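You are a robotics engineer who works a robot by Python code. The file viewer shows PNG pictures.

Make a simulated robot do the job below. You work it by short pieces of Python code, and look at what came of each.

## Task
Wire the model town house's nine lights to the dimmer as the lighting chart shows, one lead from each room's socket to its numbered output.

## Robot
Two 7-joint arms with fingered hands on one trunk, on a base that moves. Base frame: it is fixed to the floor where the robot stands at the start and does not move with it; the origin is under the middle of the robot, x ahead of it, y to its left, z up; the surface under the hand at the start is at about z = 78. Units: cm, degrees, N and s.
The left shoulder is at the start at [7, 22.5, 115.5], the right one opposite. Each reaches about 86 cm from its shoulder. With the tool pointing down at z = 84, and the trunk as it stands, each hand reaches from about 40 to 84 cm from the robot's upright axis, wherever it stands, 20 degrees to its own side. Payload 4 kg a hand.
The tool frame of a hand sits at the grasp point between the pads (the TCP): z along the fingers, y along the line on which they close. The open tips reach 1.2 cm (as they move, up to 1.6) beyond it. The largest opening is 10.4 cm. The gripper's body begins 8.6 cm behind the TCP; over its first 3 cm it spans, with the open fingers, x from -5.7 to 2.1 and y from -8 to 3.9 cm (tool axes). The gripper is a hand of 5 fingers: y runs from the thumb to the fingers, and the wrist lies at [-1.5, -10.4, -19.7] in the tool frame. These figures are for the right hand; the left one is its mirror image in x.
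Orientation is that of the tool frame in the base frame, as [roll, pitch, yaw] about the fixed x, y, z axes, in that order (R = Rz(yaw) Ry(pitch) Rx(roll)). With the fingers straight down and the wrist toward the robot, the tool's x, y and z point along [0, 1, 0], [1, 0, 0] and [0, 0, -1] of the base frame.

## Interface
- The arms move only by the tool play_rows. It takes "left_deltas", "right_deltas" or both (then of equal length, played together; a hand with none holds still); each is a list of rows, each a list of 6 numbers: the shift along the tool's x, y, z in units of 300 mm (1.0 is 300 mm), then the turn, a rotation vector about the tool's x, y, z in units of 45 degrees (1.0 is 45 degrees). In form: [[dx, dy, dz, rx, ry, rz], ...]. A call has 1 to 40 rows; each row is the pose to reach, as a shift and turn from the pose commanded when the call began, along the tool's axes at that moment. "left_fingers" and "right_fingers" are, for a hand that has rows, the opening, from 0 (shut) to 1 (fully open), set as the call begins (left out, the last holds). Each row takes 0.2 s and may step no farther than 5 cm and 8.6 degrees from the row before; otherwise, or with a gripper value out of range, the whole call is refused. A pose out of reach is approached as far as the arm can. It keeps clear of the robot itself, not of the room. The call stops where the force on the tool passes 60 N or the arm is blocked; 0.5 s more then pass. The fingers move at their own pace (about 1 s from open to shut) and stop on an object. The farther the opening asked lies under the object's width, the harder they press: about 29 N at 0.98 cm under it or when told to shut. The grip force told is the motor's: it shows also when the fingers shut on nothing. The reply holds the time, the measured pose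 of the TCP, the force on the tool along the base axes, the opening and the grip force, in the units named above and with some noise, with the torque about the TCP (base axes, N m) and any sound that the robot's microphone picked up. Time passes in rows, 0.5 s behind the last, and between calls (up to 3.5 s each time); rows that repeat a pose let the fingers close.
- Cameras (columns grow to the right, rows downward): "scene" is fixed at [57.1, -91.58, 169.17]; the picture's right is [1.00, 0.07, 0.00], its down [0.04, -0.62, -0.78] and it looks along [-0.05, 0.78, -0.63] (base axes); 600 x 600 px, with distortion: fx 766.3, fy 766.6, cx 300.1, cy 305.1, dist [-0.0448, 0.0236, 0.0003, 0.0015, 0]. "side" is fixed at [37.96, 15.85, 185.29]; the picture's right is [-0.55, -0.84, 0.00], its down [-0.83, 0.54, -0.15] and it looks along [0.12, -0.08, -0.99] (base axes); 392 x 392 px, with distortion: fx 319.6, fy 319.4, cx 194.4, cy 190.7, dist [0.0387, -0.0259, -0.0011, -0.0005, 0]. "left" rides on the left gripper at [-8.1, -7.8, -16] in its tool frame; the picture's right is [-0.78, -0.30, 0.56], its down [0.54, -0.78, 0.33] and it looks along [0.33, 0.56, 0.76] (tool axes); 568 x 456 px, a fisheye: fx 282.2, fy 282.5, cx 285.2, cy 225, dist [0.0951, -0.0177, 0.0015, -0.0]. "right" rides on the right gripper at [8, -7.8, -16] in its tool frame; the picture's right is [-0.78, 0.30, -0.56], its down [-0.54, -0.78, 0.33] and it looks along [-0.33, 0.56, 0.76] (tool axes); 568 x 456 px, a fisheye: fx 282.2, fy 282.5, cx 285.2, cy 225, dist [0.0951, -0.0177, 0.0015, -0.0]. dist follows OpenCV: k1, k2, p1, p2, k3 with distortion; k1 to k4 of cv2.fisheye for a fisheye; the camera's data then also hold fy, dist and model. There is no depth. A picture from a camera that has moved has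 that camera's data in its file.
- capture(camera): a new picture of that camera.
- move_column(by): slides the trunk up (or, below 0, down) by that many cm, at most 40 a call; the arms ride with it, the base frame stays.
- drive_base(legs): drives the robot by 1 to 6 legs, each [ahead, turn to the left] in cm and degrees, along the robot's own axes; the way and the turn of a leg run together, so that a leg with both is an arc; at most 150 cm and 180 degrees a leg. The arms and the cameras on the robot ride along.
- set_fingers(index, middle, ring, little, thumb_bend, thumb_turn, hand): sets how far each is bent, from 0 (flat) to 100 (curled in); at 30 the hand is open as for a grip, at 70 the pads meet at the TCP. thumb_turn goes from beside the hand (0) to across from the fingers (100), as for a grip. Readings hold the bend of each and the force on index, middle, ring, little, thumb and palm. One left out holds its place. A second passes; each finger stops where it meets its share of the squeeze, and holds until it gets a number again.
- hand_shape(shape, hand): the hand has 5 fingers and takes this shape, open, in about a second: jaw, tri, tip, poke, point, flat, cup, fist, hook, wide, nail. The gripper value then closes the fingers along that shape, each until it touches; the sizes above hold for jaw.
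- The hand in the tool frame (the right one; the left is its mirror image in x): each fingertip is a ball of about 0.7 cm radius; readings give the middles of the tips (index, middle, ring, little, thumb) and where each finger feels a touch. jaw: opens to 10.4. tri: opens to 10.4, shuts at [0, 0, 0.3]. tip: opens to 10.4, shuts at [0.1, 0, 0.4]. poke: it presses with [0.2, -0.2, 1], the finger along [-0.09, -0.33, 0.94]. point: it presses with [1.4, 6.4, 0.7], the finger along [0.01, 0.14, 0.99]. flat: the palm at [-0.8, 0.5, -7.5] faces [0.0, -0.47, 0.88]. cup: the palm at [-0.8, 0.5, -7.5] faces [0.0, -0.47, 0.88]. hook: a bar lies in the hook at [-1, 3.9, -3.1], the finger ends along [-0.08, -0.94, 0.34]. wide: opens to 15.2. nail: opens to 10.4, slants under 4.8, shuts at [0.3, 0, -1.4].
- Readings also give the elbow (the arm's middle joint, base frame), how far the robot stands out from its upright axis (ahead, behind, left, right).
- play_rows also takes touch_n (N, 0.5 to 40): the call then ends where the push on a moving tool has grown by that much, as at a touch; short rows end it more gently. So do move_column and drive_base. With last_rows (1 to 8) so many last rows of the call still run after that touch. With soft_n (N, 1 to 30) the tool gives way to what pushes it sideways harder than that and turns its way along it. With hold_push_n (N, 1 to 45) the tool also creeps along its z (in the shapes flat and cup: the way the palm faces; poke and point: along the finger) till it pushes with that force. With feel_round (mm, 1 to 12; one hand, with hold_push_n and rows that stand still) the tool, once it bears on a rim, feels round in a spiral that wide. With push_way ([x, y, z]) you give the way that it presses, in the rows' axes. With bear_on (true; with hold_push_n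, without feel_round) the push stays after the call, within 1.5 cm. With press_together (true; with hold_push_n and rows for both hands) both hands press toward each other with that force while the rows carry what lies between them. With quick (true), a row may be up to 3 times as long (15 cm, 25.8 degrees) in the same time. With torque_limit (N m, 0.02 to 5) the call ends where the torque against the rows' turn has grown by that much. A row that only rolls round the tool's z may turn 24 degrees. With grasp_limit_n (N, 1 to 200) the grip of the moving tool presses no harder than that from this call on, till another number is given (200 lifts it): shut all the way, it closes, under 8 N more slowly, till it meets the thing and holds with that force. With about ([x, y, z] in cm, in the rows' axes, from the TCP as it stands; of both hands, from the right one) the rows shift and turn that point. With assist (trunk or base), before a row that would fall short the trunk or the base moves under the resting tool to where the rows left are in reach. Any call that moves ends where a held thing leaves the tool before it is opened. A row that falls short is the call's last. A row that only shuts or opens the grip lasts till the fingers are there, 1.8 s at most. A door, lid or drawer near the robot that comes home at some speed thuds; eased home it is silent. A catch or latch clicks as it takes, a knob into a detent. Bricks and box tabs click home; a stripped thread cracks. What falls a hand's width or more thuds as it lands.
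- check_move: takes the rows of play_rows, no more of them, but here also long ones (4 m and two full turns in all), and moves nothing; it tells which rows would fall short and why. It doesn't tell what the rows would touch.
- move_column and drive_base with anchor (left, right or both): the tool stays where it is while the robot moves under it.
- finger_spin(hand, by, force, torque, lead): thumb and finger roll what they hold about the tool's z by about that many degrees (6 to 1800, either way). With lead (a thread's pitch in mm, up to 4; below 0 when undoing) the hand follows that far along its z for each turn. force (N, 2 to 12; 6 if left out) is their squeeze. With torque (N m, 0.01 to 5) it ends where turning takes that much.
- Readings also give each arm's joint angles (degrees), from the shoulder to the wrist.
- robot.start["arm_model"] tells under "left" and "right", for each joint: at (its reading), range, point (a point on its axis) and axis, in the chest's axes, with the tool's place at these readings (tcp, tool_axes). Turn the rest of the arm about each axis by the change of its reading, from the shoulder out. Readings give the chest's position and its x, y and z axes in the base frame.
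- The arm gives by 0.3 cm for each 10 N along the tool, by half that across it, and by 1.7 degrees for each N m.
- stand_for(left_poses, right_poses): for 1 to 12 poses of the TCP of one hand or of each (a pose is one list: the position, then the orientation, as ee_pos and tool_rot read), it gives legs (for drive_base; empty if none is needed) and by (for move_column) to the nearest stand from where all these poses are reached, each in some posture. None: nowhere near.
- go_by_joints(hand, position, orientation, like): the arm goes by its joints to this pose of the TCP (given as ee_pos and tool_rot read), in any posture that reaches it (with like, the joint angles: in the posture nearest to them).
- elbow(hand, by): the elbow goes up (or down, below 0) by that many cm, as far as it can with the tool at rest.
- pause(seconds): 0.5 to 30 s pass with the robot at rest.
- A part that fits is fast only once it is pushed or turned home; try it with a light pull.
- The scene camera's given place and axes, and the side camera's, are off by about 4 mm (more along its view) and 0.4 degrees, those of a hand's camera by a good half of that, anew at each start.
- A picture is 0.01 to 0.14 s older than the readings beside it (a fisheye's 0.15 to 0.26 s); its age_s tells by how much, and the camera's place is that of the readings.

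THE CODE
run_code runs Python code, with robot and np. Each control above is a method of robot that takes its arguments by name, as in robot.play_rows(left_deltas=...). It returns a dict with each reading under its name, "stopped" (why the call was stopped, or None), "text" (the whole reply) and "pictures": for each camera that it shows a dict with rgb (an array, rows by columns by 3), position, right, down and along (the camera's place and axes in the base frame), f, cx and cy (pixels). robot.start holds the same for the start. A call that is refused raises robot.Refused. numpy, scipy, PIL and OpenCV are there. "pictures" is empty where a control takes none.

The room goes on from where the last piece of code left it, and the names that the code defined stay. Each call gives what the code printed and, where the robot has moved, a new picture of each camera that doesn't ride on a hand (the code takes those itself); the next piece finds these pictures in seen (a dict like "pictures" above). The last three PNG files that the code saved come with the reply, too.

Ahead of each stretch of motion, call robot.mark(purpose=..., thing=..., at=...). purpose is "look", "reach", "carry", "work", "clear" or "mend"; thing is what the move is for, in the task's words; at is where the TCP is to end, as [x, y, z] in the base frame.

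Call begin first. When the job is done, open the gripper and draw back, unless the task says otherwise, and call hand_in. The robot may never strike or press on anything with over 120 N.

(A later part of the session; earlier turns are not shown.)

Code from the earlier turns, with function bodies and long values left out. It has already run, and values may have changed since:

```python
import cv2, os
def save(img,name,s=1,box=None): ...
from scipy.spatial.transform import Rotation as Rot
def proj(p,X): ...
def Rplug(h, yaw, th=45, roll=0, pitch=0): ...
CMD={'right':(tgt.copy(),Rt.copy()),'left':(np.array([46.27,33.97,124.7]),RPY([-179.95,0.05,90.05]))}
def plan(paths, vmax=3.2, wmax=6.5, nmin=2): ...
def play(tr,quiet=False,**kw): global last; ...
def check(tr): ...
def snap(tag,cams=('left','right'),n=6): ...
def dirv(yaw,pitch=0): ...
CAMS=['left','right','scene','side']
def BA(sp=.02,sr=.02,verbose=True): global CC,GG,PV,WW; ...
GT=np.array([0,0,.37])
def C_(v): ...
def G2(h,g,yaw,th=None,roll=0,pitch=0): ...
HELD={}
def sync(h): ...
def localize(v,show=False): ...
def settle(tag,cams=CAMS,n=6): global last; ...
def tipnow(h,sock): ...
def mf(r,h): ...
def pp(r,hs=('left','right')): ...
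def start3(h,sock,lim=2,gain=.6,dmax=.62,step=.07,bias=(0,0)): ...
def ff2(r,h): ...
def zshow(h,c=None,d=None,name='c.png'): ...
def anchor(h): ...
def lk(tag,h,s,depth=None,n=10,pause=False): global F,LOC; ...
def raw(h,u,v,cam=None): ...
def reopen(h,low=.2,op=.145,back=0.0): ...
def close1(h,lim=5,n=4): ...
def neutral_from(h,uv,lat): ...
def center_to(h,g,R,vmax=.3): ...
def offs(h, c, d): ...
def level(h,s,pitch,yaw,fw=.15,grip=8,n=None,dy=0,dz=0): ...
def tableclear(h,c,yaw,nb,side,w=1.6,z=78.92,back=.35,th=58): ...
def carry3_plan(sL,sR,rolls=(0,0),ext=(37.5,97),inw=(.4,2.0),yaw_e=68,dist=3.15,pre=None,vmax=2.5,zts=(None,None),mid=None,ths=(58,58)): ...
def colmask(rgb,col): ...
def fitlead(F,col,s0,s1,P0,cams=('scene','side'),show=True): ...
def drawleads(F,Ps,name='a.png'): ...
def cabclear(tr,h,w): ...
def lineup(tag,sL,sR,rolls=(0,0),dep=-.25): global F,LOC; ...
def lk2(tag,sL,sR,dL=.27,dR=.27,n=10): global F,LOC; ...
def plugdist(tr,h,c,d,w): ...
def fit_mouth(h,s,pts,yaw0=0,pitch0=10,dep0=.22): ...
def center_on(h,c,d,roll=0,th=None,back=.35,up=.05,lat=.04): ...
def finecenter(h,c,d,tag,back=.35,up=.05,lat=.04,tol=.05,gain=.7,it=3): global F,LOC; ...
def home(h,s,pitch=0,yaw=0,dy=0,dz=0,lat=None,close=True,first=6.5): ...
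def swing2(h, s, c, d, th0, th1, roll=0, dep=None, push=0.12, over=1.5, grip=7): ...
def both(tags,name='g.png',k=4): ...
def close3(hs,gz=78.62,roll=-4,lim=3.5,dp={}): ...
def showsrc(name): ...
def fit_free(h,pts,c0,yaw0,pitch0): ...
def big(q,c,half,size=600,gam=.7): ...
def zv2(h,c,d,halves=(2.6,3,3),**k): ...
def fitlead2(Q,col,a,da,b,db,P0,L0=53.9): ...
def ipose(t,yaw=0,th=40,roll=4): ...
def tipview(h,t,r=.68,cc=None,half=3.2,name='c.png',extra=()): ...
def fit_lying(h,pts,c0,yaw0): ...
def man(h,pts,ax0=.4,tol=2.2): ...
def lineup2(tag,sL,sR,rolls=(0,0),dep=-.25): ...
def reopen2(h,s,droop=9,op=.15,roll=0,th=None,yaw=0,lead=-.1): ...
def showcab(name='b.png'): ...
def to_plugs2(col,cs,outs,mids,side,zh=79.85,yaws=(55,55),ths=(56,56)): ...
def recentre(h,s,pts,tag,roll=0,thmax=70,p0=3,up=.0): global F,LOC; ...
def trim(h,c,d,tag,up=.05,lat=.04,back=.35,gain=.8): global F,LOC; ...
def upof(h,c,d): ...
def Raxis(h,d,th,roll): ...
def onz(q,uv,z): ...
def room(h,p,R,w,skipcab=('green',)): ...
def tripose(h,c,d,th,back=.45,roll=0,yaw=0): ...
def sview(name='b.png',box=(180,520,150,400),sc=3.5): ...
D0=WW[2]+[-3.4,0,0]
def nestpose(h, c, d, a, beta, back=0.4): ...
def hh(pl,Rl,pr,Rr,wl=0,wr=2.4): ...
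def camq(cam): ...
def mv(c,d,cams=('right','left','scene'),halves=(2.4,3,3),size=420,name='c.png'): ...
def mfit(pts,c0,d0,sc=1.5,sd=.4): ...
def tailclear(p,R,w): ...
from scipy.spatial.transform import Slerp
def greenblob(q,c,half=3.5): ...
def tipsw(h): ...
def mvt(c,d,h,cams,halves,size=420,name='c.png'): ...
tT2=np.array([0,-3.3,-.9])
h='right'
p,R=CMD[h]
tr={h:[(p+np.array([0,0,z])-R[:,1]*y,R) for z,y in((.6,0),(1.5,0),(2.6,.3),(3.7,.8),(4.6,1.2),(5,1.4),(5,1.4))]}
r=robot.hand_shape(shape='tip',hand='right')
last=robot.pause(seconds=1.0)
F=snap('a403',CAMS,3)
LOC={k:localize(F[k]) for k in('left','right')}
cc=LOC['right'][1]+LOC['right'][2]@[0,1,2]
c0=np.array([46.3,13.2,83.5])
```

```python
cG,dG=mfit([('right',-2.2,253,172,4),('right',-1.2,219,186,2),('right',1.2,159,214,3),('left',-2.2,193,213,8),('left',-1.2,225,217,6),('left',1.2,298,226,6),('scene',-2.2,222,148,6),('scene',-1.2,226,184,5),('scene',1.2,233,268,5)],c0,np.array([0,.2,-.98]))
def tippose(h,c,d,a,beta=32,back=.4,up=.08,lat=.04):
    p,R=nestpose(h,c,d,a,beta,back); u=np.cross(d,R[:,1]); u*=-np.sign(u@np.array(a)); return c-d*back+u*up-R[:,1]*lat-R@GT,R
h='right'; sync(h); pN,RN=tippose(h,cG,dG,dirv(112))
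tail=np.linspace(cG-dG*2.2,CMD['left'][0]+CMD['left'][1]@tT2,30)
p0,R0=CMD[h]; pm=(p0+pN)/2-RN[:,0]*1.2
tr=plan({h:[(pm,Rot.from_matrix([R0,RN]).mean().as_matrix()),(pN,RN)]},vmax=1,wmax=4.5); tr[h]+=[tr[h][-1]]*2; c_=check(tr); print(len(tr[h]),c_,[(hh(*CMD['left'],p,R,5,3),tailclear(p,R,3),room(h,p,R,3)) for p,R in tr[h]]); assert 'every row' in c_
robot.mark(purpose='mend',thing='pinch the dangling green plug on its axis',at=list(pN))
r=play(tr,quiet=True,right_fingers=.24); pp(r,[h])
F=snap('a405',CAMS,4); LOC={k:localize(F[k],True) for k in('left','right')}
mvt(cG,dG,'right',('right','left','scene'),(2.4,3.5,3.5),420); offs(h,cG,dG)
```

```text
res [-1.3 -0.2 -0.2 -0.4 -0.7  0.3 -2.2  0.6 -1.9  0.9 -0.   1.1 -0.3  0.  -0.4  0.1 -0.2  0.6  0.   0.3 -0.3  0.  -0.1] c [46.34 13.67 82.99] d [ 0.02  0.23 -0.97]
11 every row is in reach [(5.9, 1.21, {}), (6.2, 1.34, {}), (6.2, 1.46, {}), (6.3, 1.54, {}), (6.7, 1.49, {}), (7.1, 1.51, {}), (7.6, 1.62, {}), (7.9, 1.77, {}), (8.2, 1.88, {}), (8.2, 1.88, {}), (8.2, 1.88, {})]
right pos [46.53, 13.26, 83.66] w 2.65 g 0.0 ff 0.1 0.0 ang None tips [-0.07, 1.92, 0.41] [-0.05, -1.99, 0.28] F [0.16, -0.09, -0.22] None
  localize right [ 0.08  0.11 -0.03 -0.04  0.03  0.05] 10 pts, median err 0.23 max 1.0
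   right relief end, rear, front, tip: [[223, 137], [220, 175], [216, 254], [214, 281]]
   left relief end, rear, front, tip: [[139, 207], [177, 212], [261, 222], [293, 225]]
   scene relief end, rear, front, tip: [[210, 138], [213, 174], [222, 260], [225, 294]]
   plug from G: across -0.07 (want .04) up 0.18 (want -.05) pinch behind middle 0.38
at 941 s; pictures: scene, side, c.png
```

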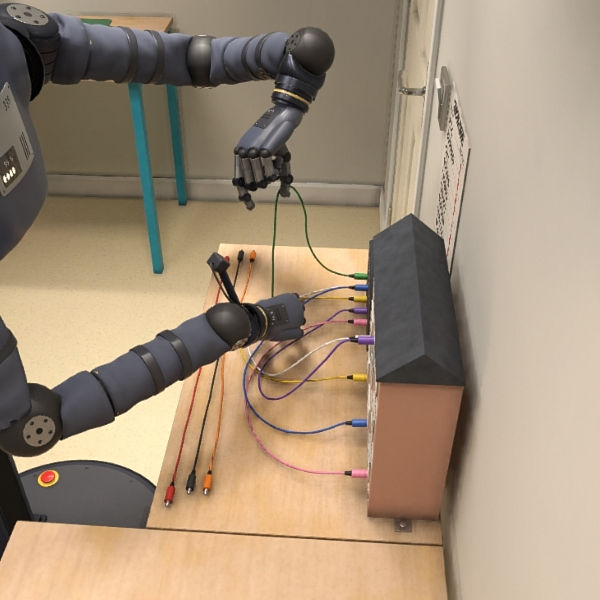

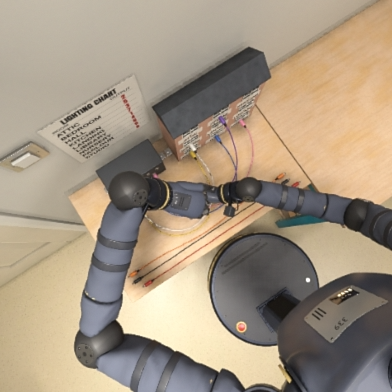

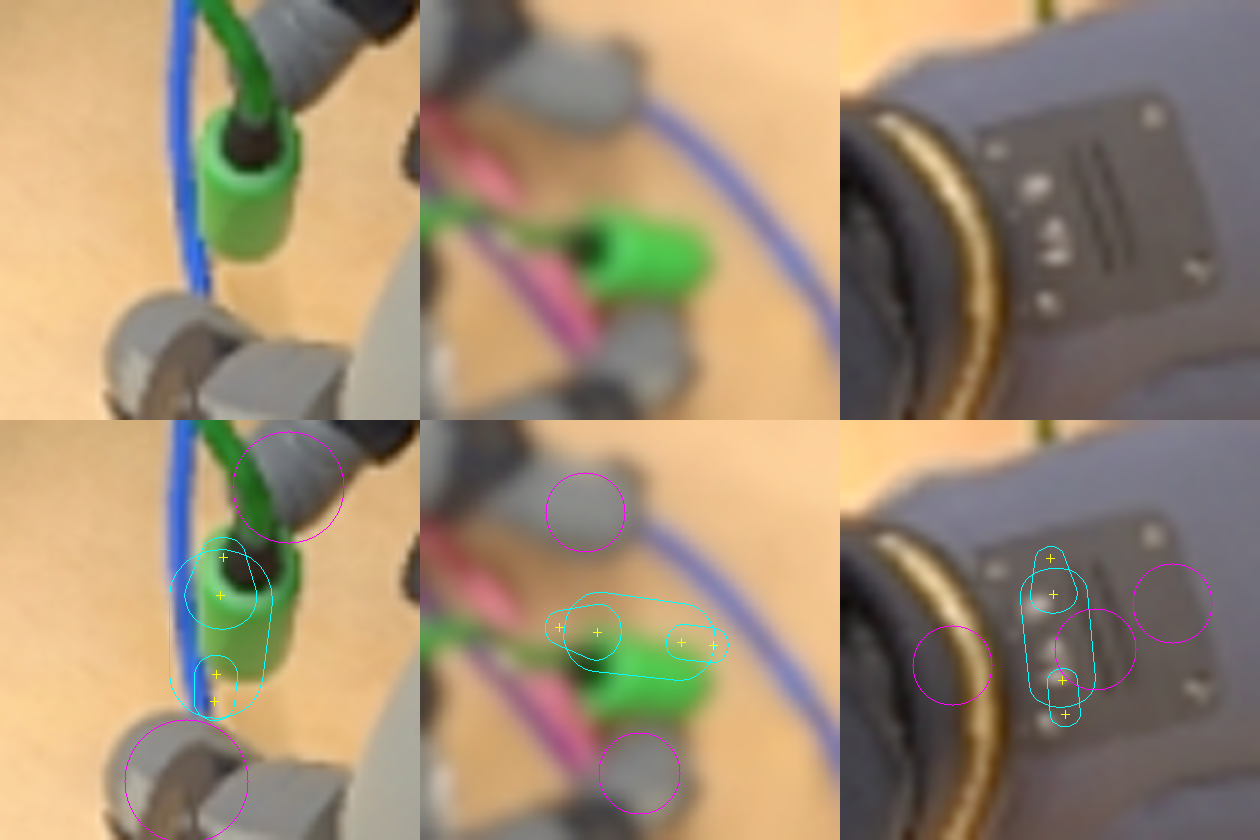

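```python
def intool(h,c,d):
    q,pt,Rt=LOC[h]; ct,dt=Rt.T@(c-pt),Rt.T@d; s=1 if h=='right' else -1; u=np.cross(dt,[0,1,0]); u*=-np.sign(u[0])*s; u/=np.linalg.norm(u); P=ct+dt*((GT-ct)@dt)-GT
    print('   in tool: across %.2f up %.2f pinch behind middle %.2f  angle to fingers %.1f  yaw %.1f'%(P[1],P@u,(ct-GT)@dt,np.degrees(np.arctan2(-s*dt[0],dt[2])),np.degrees(np.arcsin(dt[1])))); return P[1],P@u,(ct-GT)@dt,u,dt
cG,dG=mfit([('right',-2.2,254,114,4),('right',-1.2,251,148,2),('right',1.2,244,222,3),('left',-2.2,153,240,8),('left',-1.2,185,250,6),('left',1.2,262,262,6)],cG,dG,sd=.1)
la,up,bk,u,dt=intool(h,cG,dG)
dp=LOC[h][2]@(np.array([0,la-.04,0])+u*(up+.08)+dt*(bk-.4)); print(dp); p,R=CMD[h]
r=play({h:[(p+dp*a,R) for a in(.5,1,1,1,1)]},quiet=True,right_fingers=.19); pp(r,[h])
F=snap('a406',('left','right'),5)|{k:F[k] for k in('scene','side')}; LOC={k:localize(F[k],True) for k in('left','right')}
mvt(cG,dG,'right',('right','left'),(1.8,3),520)
```

```text
res [-0.2 -0.4 -0.3  0.3  0.2  0.2 -1.2  0.7 -0.6  0.3  0.7  0.5  0.4  0.1 -0.1  0.2 -0.3] c [46.94 13.78 82.78] d [ 0.05  0.25 -0.97]
   in tool: across 0.48 up 0.00 pinch behind middle 0.65  angle to fingers 31.9  yaw 2.2
[ 0.44482273  0.15237414 -0.20901659]
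right pos [46.87, 13.42, 83.52] w 1.78 g 0.0 ff 0.1 0.0 ang None tips [0.07, 1.71, 0.37] [-0.05, -1.7, 0.29] F [-0.34, -0.13, 0.17] None
  localize right [ 0.01  0.03  0.05 -0.   -0.    0.06] 10 pts, median err 0.24 max 1.0
   right relief end, rear, front, tip: [[274, 150], [270, 209], [263, 331], [260, 372]]
   left relief end, rear, front, tip: [[153, 249], [207, 257], [328, 277], [373, 284]]
at 943 s; pictures: scene, side, c.png
```

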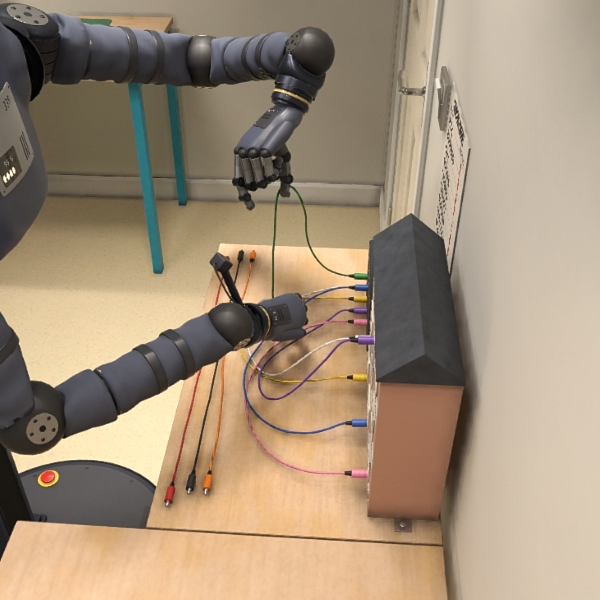

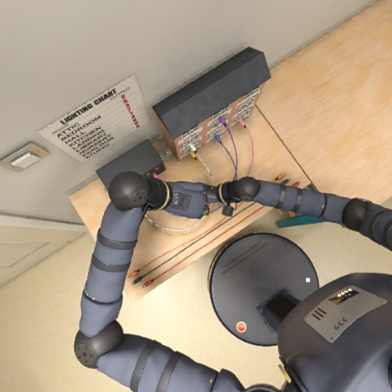

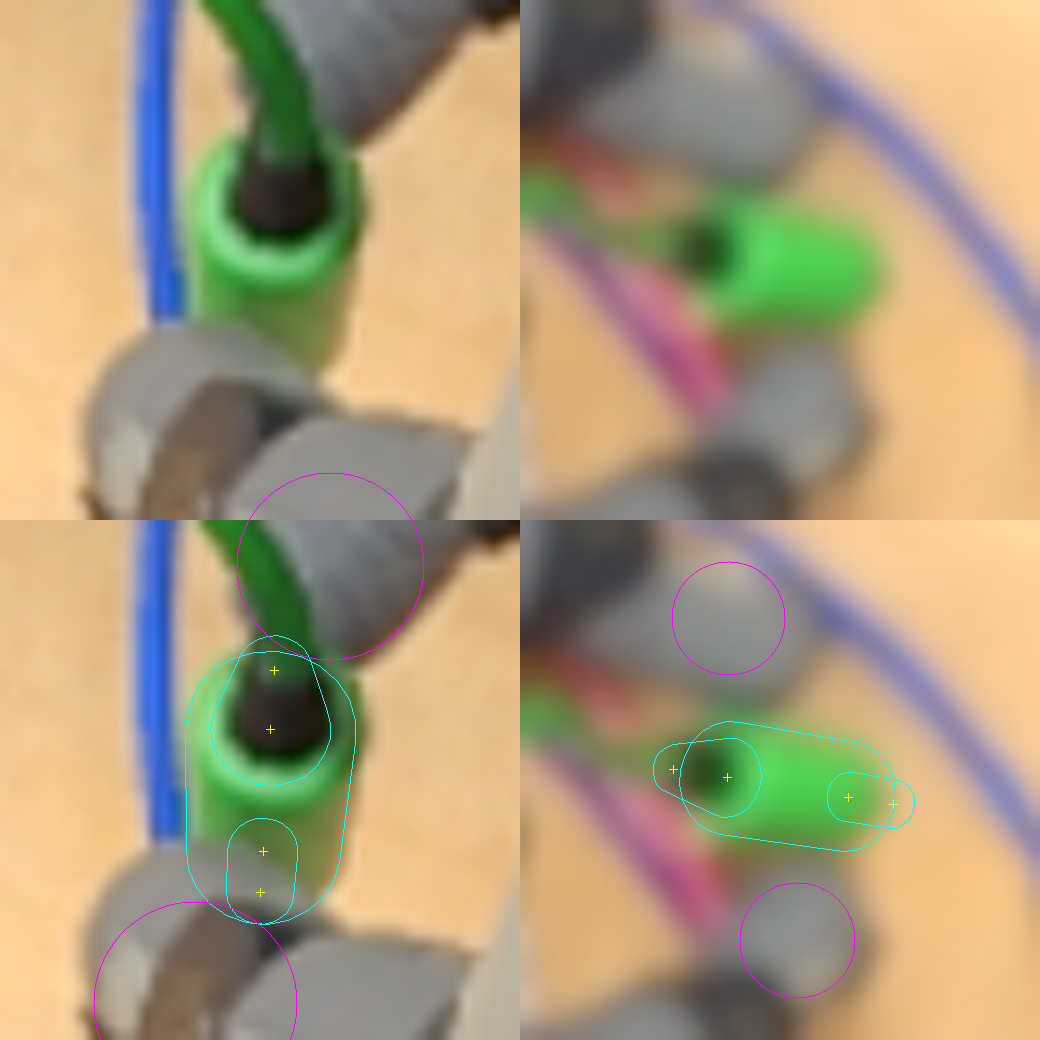

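```python
cG,dG=mfit([('right',-2.2,285,137,6),('right',-1.2,277,203,3),('right',1.2,264,325,6),('left',-2.2,160,245,12),('left',-1.2,203,254,8),('left',1.2,317,273,8)],cG,dG,sd=.05,sc=.3)
la,up,bk,u,dt=intool(h,cG,dG)
dp=LOC[h][2]@(u*(up+.08)*.9); print(dp); p,R=CMD[h]
r=play({h:[(p+dp,R)]*3},quiet=True) if abs(up+.08)>.04 else None
close1(h,lim=5,n=5)
F=snap('a407',('left','right'),6)|{k:F[k] for k in('scene','side')}; LOC={k:localize(F[k],True) for k in('left','right')}
mvt(cG,dG,'right',('right','left'),(1.6,3),520); print(last['right_fingertips'],last.get('right_touch'))
```

```text
res [-0.5  0.6 -0.1 -0.3  0.2  0.5 -1.2  0.6 -0.4  0.7  0.6  0.3  0.  -0.1  0.3 -0.3  0.1] c [46.96 13.74 82.87] d [ 0.04  0.25 -0.97]
   in tool: across 0.08 up 0.04 pinch behind middle 0.33  angle to fingers 31.6  yaw 1.5
[ 0.04086931 -0.09363789 -0.02241255]
right closed (5.5, 5.5) [-0.1, 0.01, -0.03]
  localize right [ 0.1  -0.06 -0.02  0.05  0.04  0.05] 10 pts, median err 0.2 max 1.0
   right relief end, rear, front, tip: [[279, 130], [274, 200], [263, 344], [260, 393]]
   left relief end, rear, front, tip: [[157, 263], [212, 270], [334, 287], [379, 292]]
[[0.13, 1.13, 0.36], [-0.83, -0.38, -5.41], [-2.52, -0.67, -6.17], [-3.61, -0.71, -6.77], [0.04, -1.13, 0.27]] [[0.04, 0.62, 0.4], None, None, None, [0.04, -0.57, 0.31]]
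at 945 s; pictures: scene, side, c.png
```

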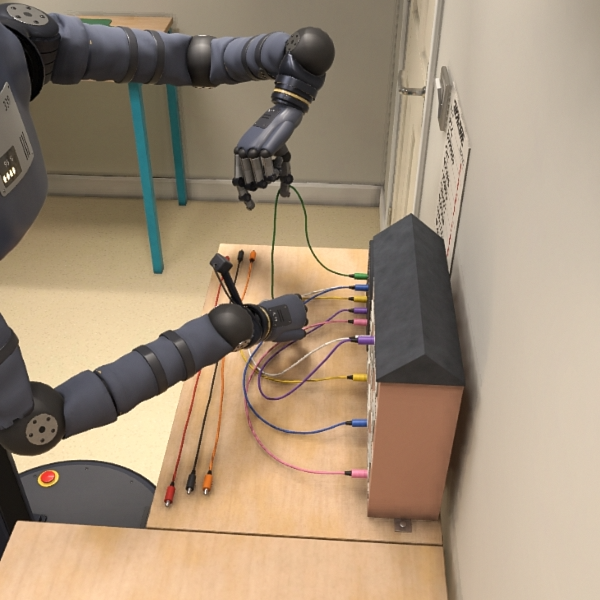

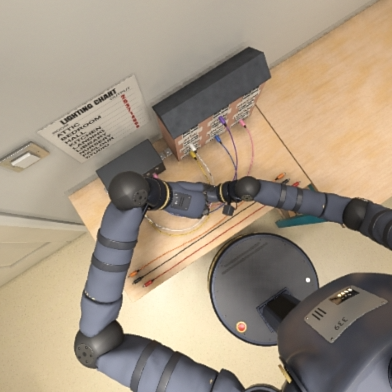

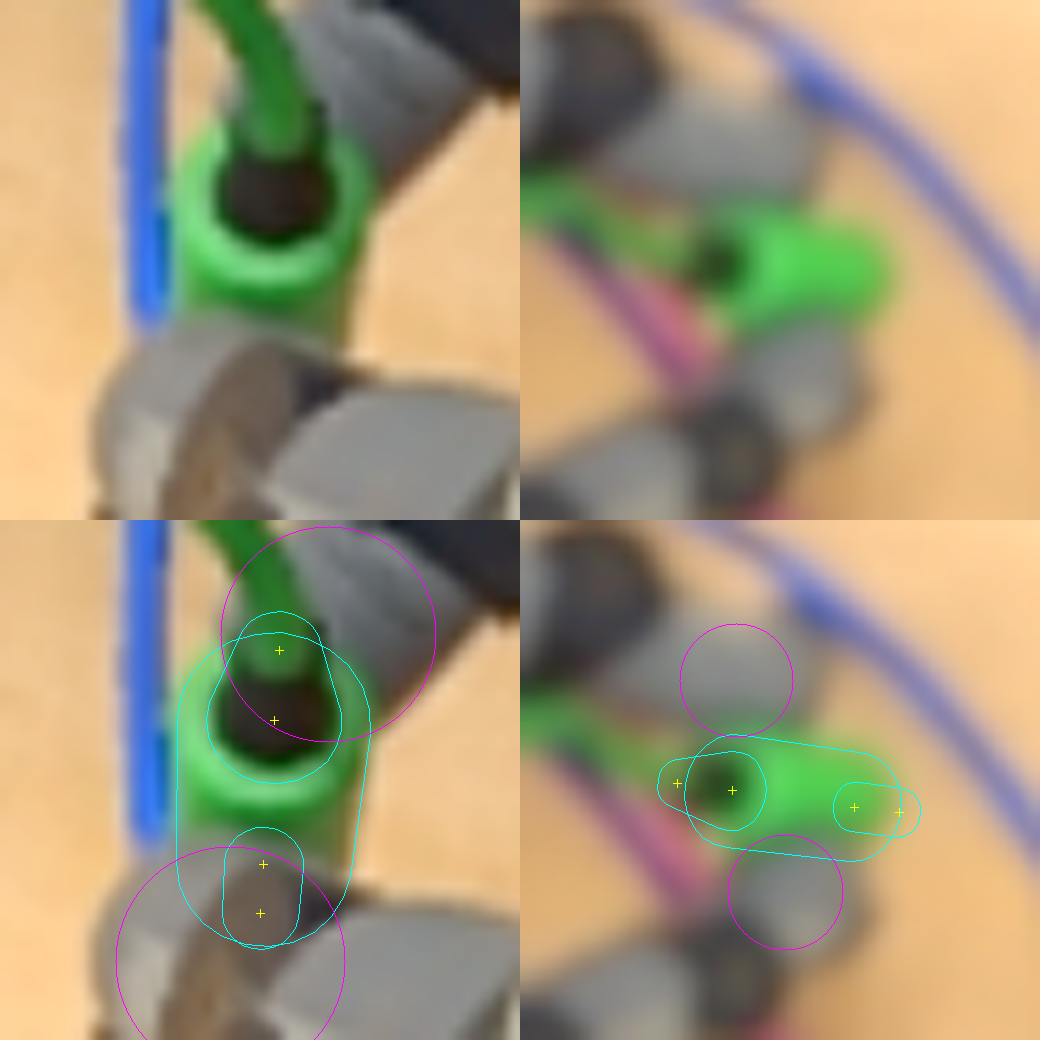

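```python
cG,dG=mfit([('right',-2.2,280,125,6),('right',-1.2,272,200,3),('left',-2.2,160,255,12),('left',-1.2,208,264,8),('left',1.2,325,275,8)],cG,dG,sd=.04,sc=.3); intool(h,cG,dG)
G0=LOC[h][2].T@(cG-LOC[h][1]),LOC[h][2].T@dG
I0=F['right']['rgb'].copy(); uv=proj(LOC[h][0],cG).astype(int)
r=play({h:[CMD[h]]*8},quiet=True,right_fingers=0.0,grasp_limit_n=20); pp(r,[h]); print(r.get('right_touch'))
F=snap('a408',('left','right'),6)|{k:F[k] for k in('scene','side')}; LOC={k:localize(F[k]) for k in('left','right')}
I1=F['right']['rgb']; cr=lambda I: cv2.resize(I[uv[1]-26:uv[1]+22,uv[0]-24:uv[0]+24],(576,576),interpolation=cv2.INTER_CUBIC)
A,B=cr(I0),cr(I1)
for im in(A,B):
    for k in range(0,576,48): cv2.line(im,(k,0),(k,575),(255,255,255),1) if k in(240,288,336) else None; cv2.line(im,(0,k),(575,k),(255,255,255),1) if k in(192,240,288) else None
save(np.hstack([A,B]),'d.png')
```

```text
res [-0.4  0.2  0.   0.  -0.6  0.5 -0.2  0.2  0.3  0.3 -0.2 -0.2  0.3 -0.3  0.5] c [46.89 13.69 82.95] d [ 0.02  0.24 -0.97]
   in tool: across 0.07 up -0.15 pinch behind middle 0.25  angle to fingers 31.8  yaw 0.2
right pos [46.84, 13.32, 83.39] w 0.41 g 20.2 ff 20.5 20.5 ang [2, -6] tips [0.09, 1.09, 0.39] [0.01, -0.99, 0.29] F [0.09, 0.07, 0.04] None
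[[0.12, 0.63, 0.37], None, None, None, [0.01, -0.55, 0.29]]
at 947 s; pictures: scene, side, d.png
```

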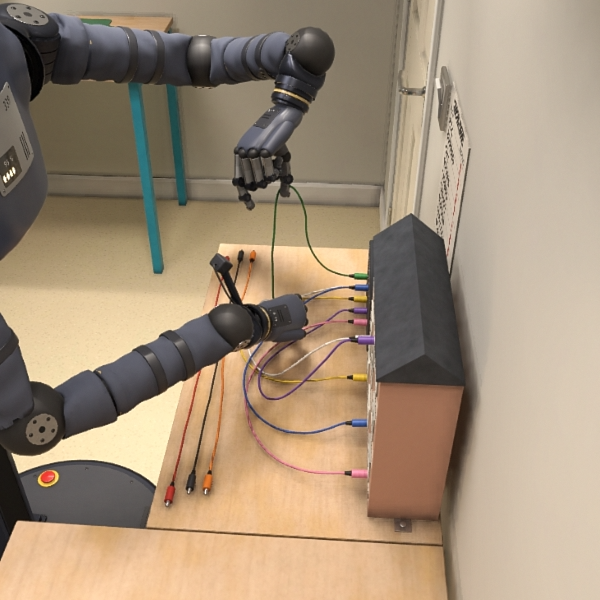

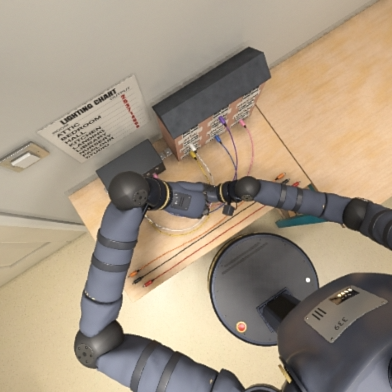

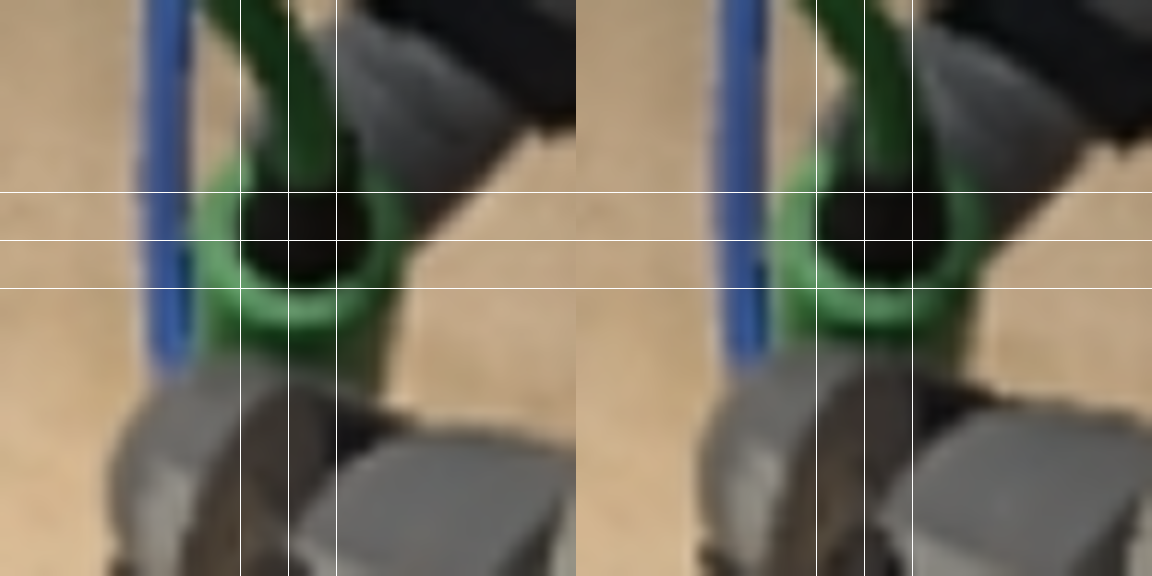

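```python
HELD['right']=G0; sync('right'); pr,Rr=CMD['right']; pl,Rl=CMD['left']
e=WW['ATTIC']+[-3.2,0,.12]; pe,Re=G2('right',e,0,58); SL=Slerp([0,1],Rot.from_matrix([Rr,Re])); print(np.degrees(Rot.from_matrix(Rr.T@Re).magnitude()))
def gp(g,R): return np.array(g,float)-R@GT,R
WR=[gp([47.8,11,89],SL(.12).as_matrix()),gp([51,5,96],SL(.5).as_matrix()),gp([56.3,1.3,98.8],SL(.9).as_matrix()),(pe,Re)]
def lt(T,yaw,th): R=Rplug('left',yaw,th,0); return np.array(T,float)-R@tT2,R
WL=[lt([48.3,19.5,108.5],-50,16),lt([48.5,20.5,104],-48,22),lt([49,19,98],-45,28),lt([49.5,18,95.5],-42,32)]
tr=plan({'right':WR,'left':WL},vmax=2,wmax=5.5); tr={k:v+[v[-1]] for k,v in tr.items()}; c_=check(tr); print(len(tr['left']),c_)
for (a,A),(b,B) in zip(tr['left'],tr['right']):
    E=b+B@(G0[0]-G0[1]*2.2); T=a+A@tT2
    print((b+B@GT).round(1),'hands',hh(a,A,b,B,5,.5),'tail',round(np.linalg.norm(E-T),1),'dimmer',round(np.linalg.norm(T-D0),1),room('right',b,B,.5),room('left',a,A,5))
```

```text
114.04907319598172
28 every row is in reach
[47.  13.2 84. ] hands 8.1 tail 23.4 dimmer 28.0 {} {}
[47.1 12.8 85. ] hands 8.5 tail 22.5 dimmer 27.6 {} {}
[47.3 12.3 86.2] hands 9.2 tail 21.5 dimmer 27.2 {} {}
[47.5 11.8 87.4] hands 10.1 tail 20.7 dimmer 26.8 {} {}
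[47.7 11.3 88.5] hands 10.8 tail 19.9 dimmer 26.4 {} {}
[47.9 10.7 89.5] hands 11.2 tail 19.2 dimmer 26.2 {} {}
[48.2 10.  90.5] hands 11.2 tail 18.4 dimmer 25.8 {} {}
[48.5  9.3 91.5] hands 10.5 tail 17.8 dimmer 25.4 {} {}
[48.9  8.5 92.4] hands 9.9 tail 17.2 dimmer 25.0 {} {}
[49.3  7.7 93.3] hands 9.5 tail 16.8 dimmer 24.4 {} {}
[49.7  7.  94.2] hands 9.3 tail 16.5 dimmer 23.9 {} {}
[50.1  6.2 94.9] hands 9.1 tail 16.4 dimmer 23.2 {} {}
[50.6  5.5 95.5] hands 8.8 tail 16.5 dimmer 22.6 {} {}
[51.1  4.9 96.1] hands 8.6 tail 16.6 dimmer 22.1 {} {}
[51.6  4.4 96.6] hands 8.5 tail 16.7 dimmer 21.5 {} {}
[52.1  3.9 97. ] hands 8.3 tail 16.9 dimmer 21.0 {} {}
[52.6  3.4 97.5] hands 8.2 tail 17.0 dimmer 20.4 {} {}
[53.1  3.  97.9] hands 8.2 tail 17.2 dimmer 19.9 {} {}
[53.6  2.6 98.2] hands 8.2 tail 17.3 dimmer 19.4 {} {}
[54.2  2.2 98.4] hands 8.2 tail 17.5 dimmer 18.9 {} {}
[54.9  1.9 98.6] hands 8.2 tail 17.8 dimmer 18.4 {} {}
[55.6  1.6 98.7] hands 8.3 tail 18.0 dimmer 17.9 {} {}
[56.2  1.3 98.8] hands 8.5 tail 18.3 dimmer 17.4 {} {}
[57.1  1.1 98.7] hands 8.6 tail 18.6 dimmer 16.9 {} {}
[58.1  0.9 98.6] hands 8.8 tail 18.9 dimmer 16.4 {} {}
[59.   0.8 98.4] hands 8.9 tail 19.1 dimmer 15.9 {} {}
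[59.8  0.6 98.3] hands 9.1 tail 19.4 dimmer 15.6 {} {}
[59.8  0.6 98.3] hands 9.1 tail 19.4 dimmer 15.6 {} {}
at 947 s; pictures: scene, side
```

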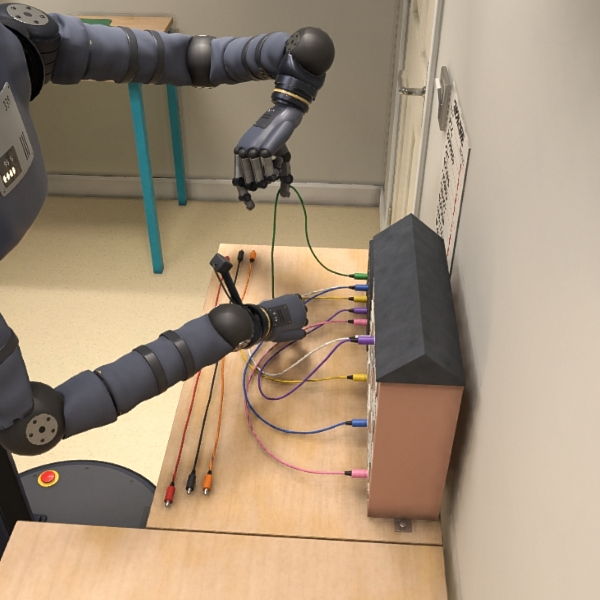

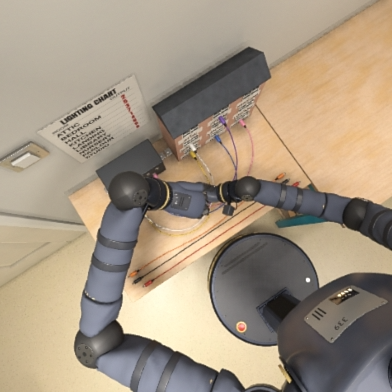

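```python
WL=[lt([48.3,19,108.5],-50,18),lt([48.5,20,104],-45,34),lt([49,18.5,98],-38,54),lt([49.5,17,95],-34,62)]
tr=plan({'right':WR,'left':WL},vmax=2,wmax=6); tr={k:v+[v[-1]] for k,v in tr.items()}; c_=check(tr); print(len(tr['left']),c_,min(hh(*a,*b,5,.5) for a,b in zip(tr['left'],tr['right'])),[room('left',*a,5) for a in tr['left'][-3:]]); assert 'every row' in c_
robot.mark(purpose='carry',thing='the green lead\'s plug to the attic socket',at=list(pe))
r=play(tr,quiet=True,grasp_limit_n=12); pp(r,['left','right'])
F=settle('gr60',n=8); LOC={k:localize(F[k],True) for k in('left','right')}; sync('right'); print(tipnow('right','ATTIC')); zshow('right')
```

```text
26 every row is in reach 8.1 [{}, {}, {}]
left pos [48.4, 13.79, 94.53] w 4.68 g 0.1 ff 0.0 0.1 ang None tips [-0.02, 3.02, 0.43] [0.03, -3.14, 0.29] F [0.2, 0.3, 0.2] None
right pos [59.45, 0.73, 98.48] w 0.49 g 5.7 ff 5.8 5.6 ang [15, 14] tips [0.09, 1.09, 0.39] [0.13, -1.21, 0.28] F [0.7, -0.4, -0.5] None
  localize left [-0.01 -0.03  0.03  0.02 -0.01 -0.  ] 3 pts, median err 0.07 max 0.3
  localize right [-0.01  0.03 -0.03 -0.06 -0.05  0.01] 19 pts, median err 0.23 max 1.1
[-0.85  0.2  -0.05]
   right relief end, rear, front, tip: [[224, 111], [220, 171], [210, 293], [207, 335]]
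   left relief end, rear, front, tip: [[156, 64], [185, 136], [252, 298], [277, 360]]
   scene relief end, rear, front, tip: [[35, 211], [122, 215], [331, 225], [413, 228]]
at 953 s; pictures: scene, side, c.png
```

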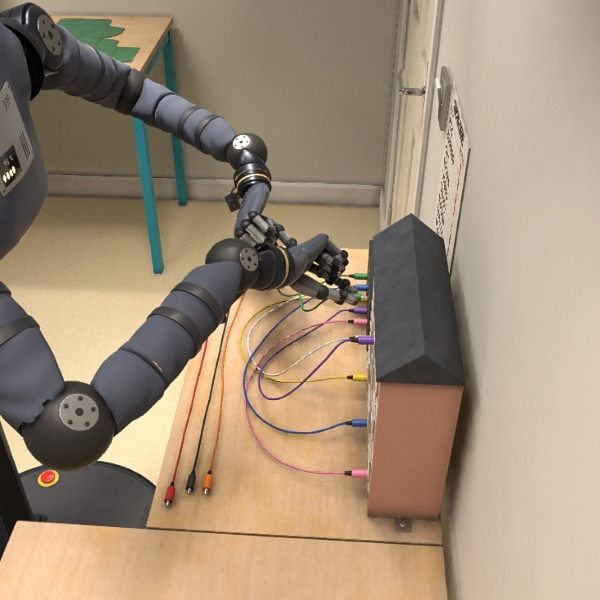

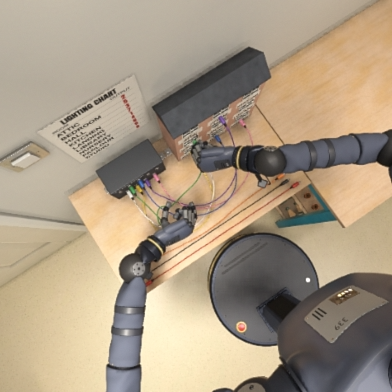

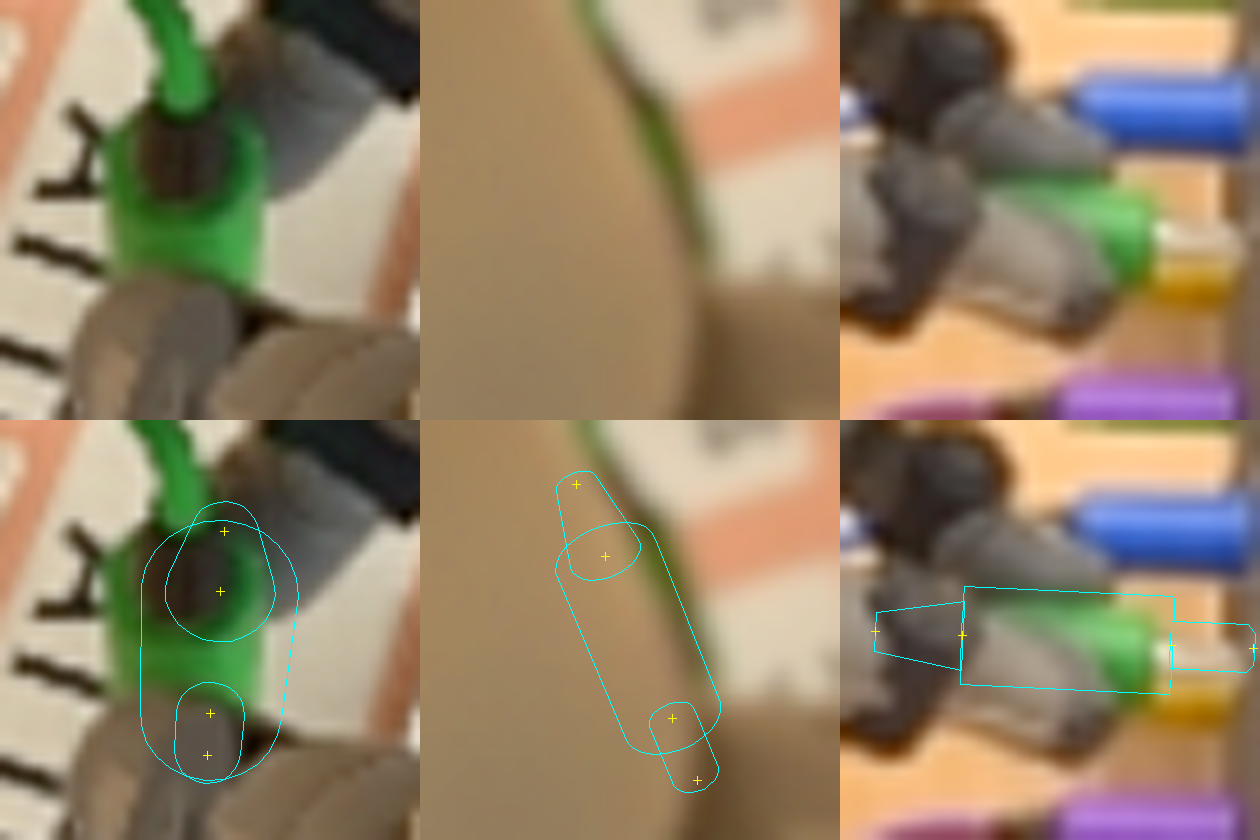

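```python
A,B=cr(I1),cr(F['right']['rgb'])
for im in(A,B):
    for k in(192,240,288,336): cv2.line(im,(k,0),(k,575),(255,255,255),1); cv2.line(im,(0,k),(575,k),(255,255,255),1)
save(np.hstack([A,B]),'d.png'); print(last.get('right_touch'),last['right_fingertips'],last['right_finger forces'],last['right_gripper_force'],last['right_joint angles'])
```

```text
[[0.21, 0.56, 0.59], None, None, None, [0.16, -0.57, 0.38]] [[0.09, 1.09, 0.39], [-0.76, -0.29, -5.81], [-2.55, -0.42, -6.45], [-3.71, -0.57, -6.97], [0.13, -1.21, 0.28]] [5.7, 0.1, 0.0, 0.0, 5.6, 0.0] 5.6 [48.8, 30.1, -69.9, 104.6, 18.4, -39.0, -27.9]
at 953 s; pictures: d.png
```

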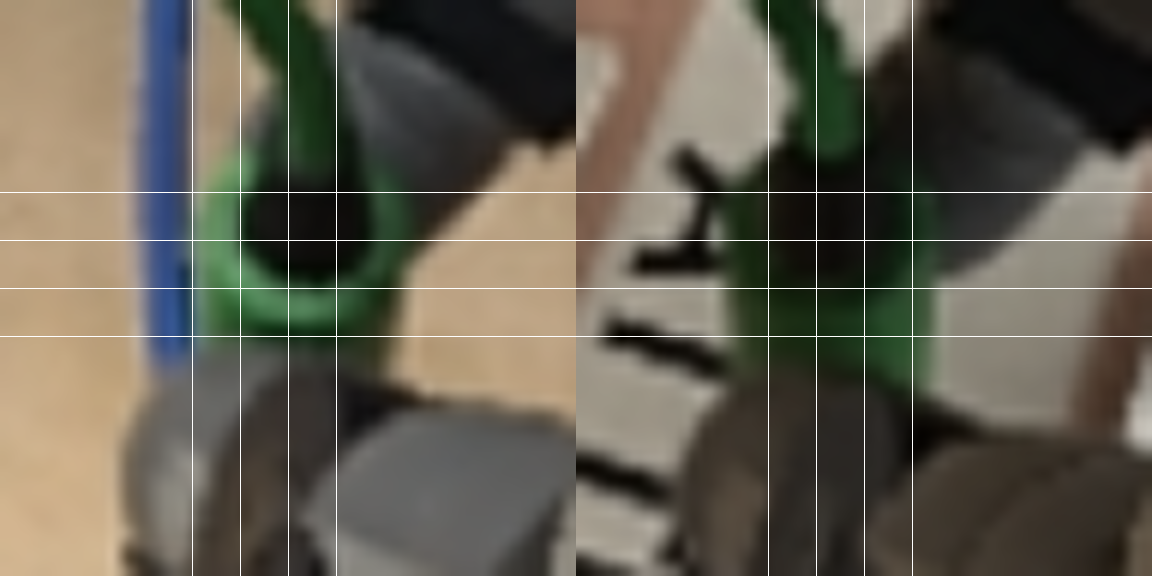

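```python
play({'right':[CMD['right']]},quiet=True,grasp_limit_n=5)
c,d=man('right',[('right',-1.2,185,161,3),('right',-2.2,187,103,7),('scene',1.2,313,240,5),('scene',2.15,398,240,6)],.25); print(tipnow('right','ATTIC')); offs('right',c,d)
showsrc('lineup'); showsrc('aim')
lineup2('gr61',None,'ATTIC',(0,0))
```

```text
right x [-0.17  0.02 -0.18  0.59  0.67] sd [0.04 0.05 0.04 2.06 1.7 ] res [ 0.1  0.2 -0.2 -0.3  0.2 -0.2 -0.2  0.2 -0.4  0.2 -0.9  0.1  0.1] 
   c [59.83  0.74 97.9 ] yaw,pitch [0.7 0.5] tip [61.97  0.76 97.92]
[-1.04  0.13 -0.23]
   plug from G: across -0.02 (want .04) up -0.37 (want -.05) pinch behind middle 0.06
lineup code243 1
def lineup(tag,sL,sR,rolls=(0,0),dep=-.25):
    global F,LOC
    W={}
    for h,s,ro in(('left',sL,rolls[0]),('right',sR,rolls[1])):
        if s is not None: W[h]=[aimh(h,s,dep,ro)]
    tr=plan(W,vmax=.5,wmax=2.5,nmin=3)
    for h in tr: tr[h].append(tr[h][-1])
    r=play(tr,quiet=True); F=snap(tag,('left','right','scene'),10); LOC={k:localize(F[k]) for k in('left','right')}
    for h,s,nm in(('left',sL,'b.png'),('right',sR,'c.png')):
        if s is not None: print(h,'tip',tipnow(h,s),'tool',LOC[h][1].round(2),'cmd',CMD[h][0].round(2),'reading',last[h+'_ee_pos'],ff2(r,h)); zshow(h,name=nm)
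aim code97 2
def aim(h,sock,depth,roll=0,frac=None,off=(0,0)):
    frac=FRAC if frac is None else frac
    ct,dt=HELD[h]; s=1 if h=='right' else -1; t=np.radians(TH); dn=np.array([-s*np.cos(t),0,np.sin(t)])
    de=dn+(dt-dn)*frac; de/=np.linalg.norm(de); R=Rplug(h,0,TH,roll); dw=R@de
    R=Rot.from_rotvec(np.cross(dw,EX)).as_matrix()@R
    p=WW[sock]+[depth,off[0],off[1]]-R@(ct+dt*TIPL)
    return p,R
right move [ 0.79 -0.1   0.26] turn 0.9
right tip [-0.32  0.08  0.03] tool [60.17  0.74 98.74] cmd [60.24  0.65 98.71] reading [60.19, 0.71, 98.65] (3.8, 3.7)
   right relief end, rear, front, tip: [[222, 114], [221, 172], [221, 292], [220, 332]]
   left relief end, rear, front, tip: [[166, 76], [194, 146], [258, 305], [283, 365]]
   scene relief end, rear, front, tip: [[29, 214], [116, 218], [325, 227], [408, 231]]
at 954 s; pictures: scene, side, c.png
```

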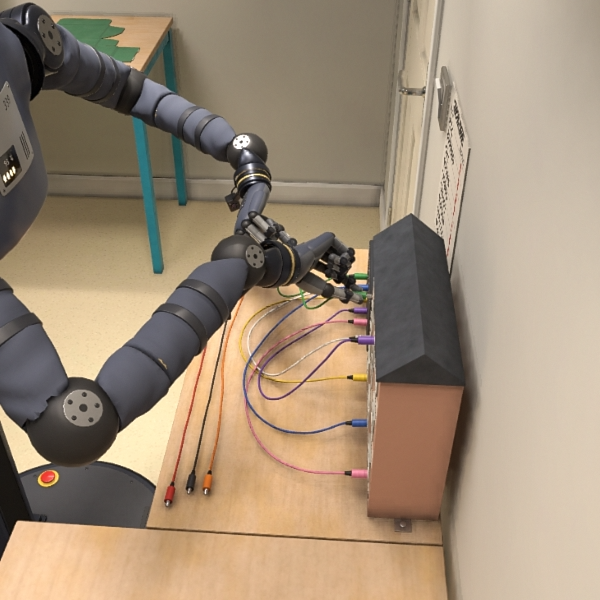

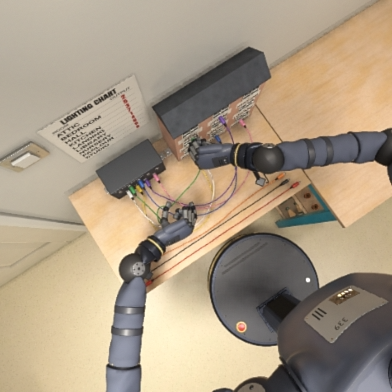

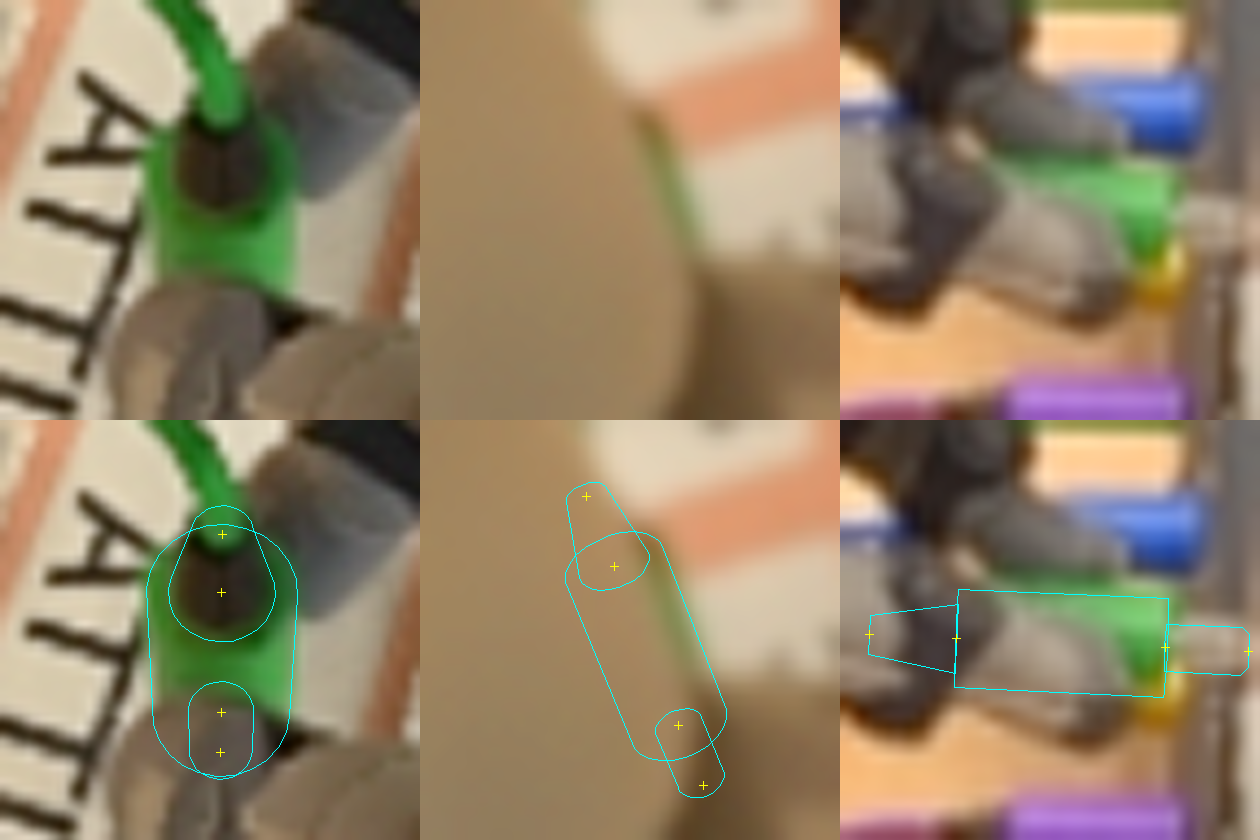

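```python
robot.mark(purpose='work',thing='start the green plug into the attic socket',at=list(CMD['right'][0]+[.6,0,0]))
d_,dep=start3('right','ATTIC',lim=2.2,gain=.7,dmax=.43)
print(mf(last,'right'),ff2(last,'right'))
lk('a411','right','ATTIC',.27,n=4)
```

```text
right start: row depth 0.35 depth by reading 0.18 moved [ 0.5  -0.13  0.1 ] F [-0.6, -0.6, -0.2] ff 4.2 3.7 tips [0.13, 1.11, 0.36] [0.1, -1.18, 0.18]  the force on the tool changed by as much as 
[-0.6, -0.6, -0.2] (4.2, 3.7)
right rigid tip [ 0.22 -0.03  0.06] tool [60.71  0.63 98.78] reading [60.69, 0.58, 98.75] cmd [60.78  0.6  98.69]
   right relief end, rear, front, tip: [[215, 113], [215, 170], [215, 289], [215, 329]]
   left relief end, rear, front, tip: [[161, 77], [189, 146], [252, 302], [276, 361]]
   scene relief end, rear, front, tip: [[27, 210], [115, 214], [324, 223], [407, 227]]
at 956 s; pictures: scene, side, c.png
```

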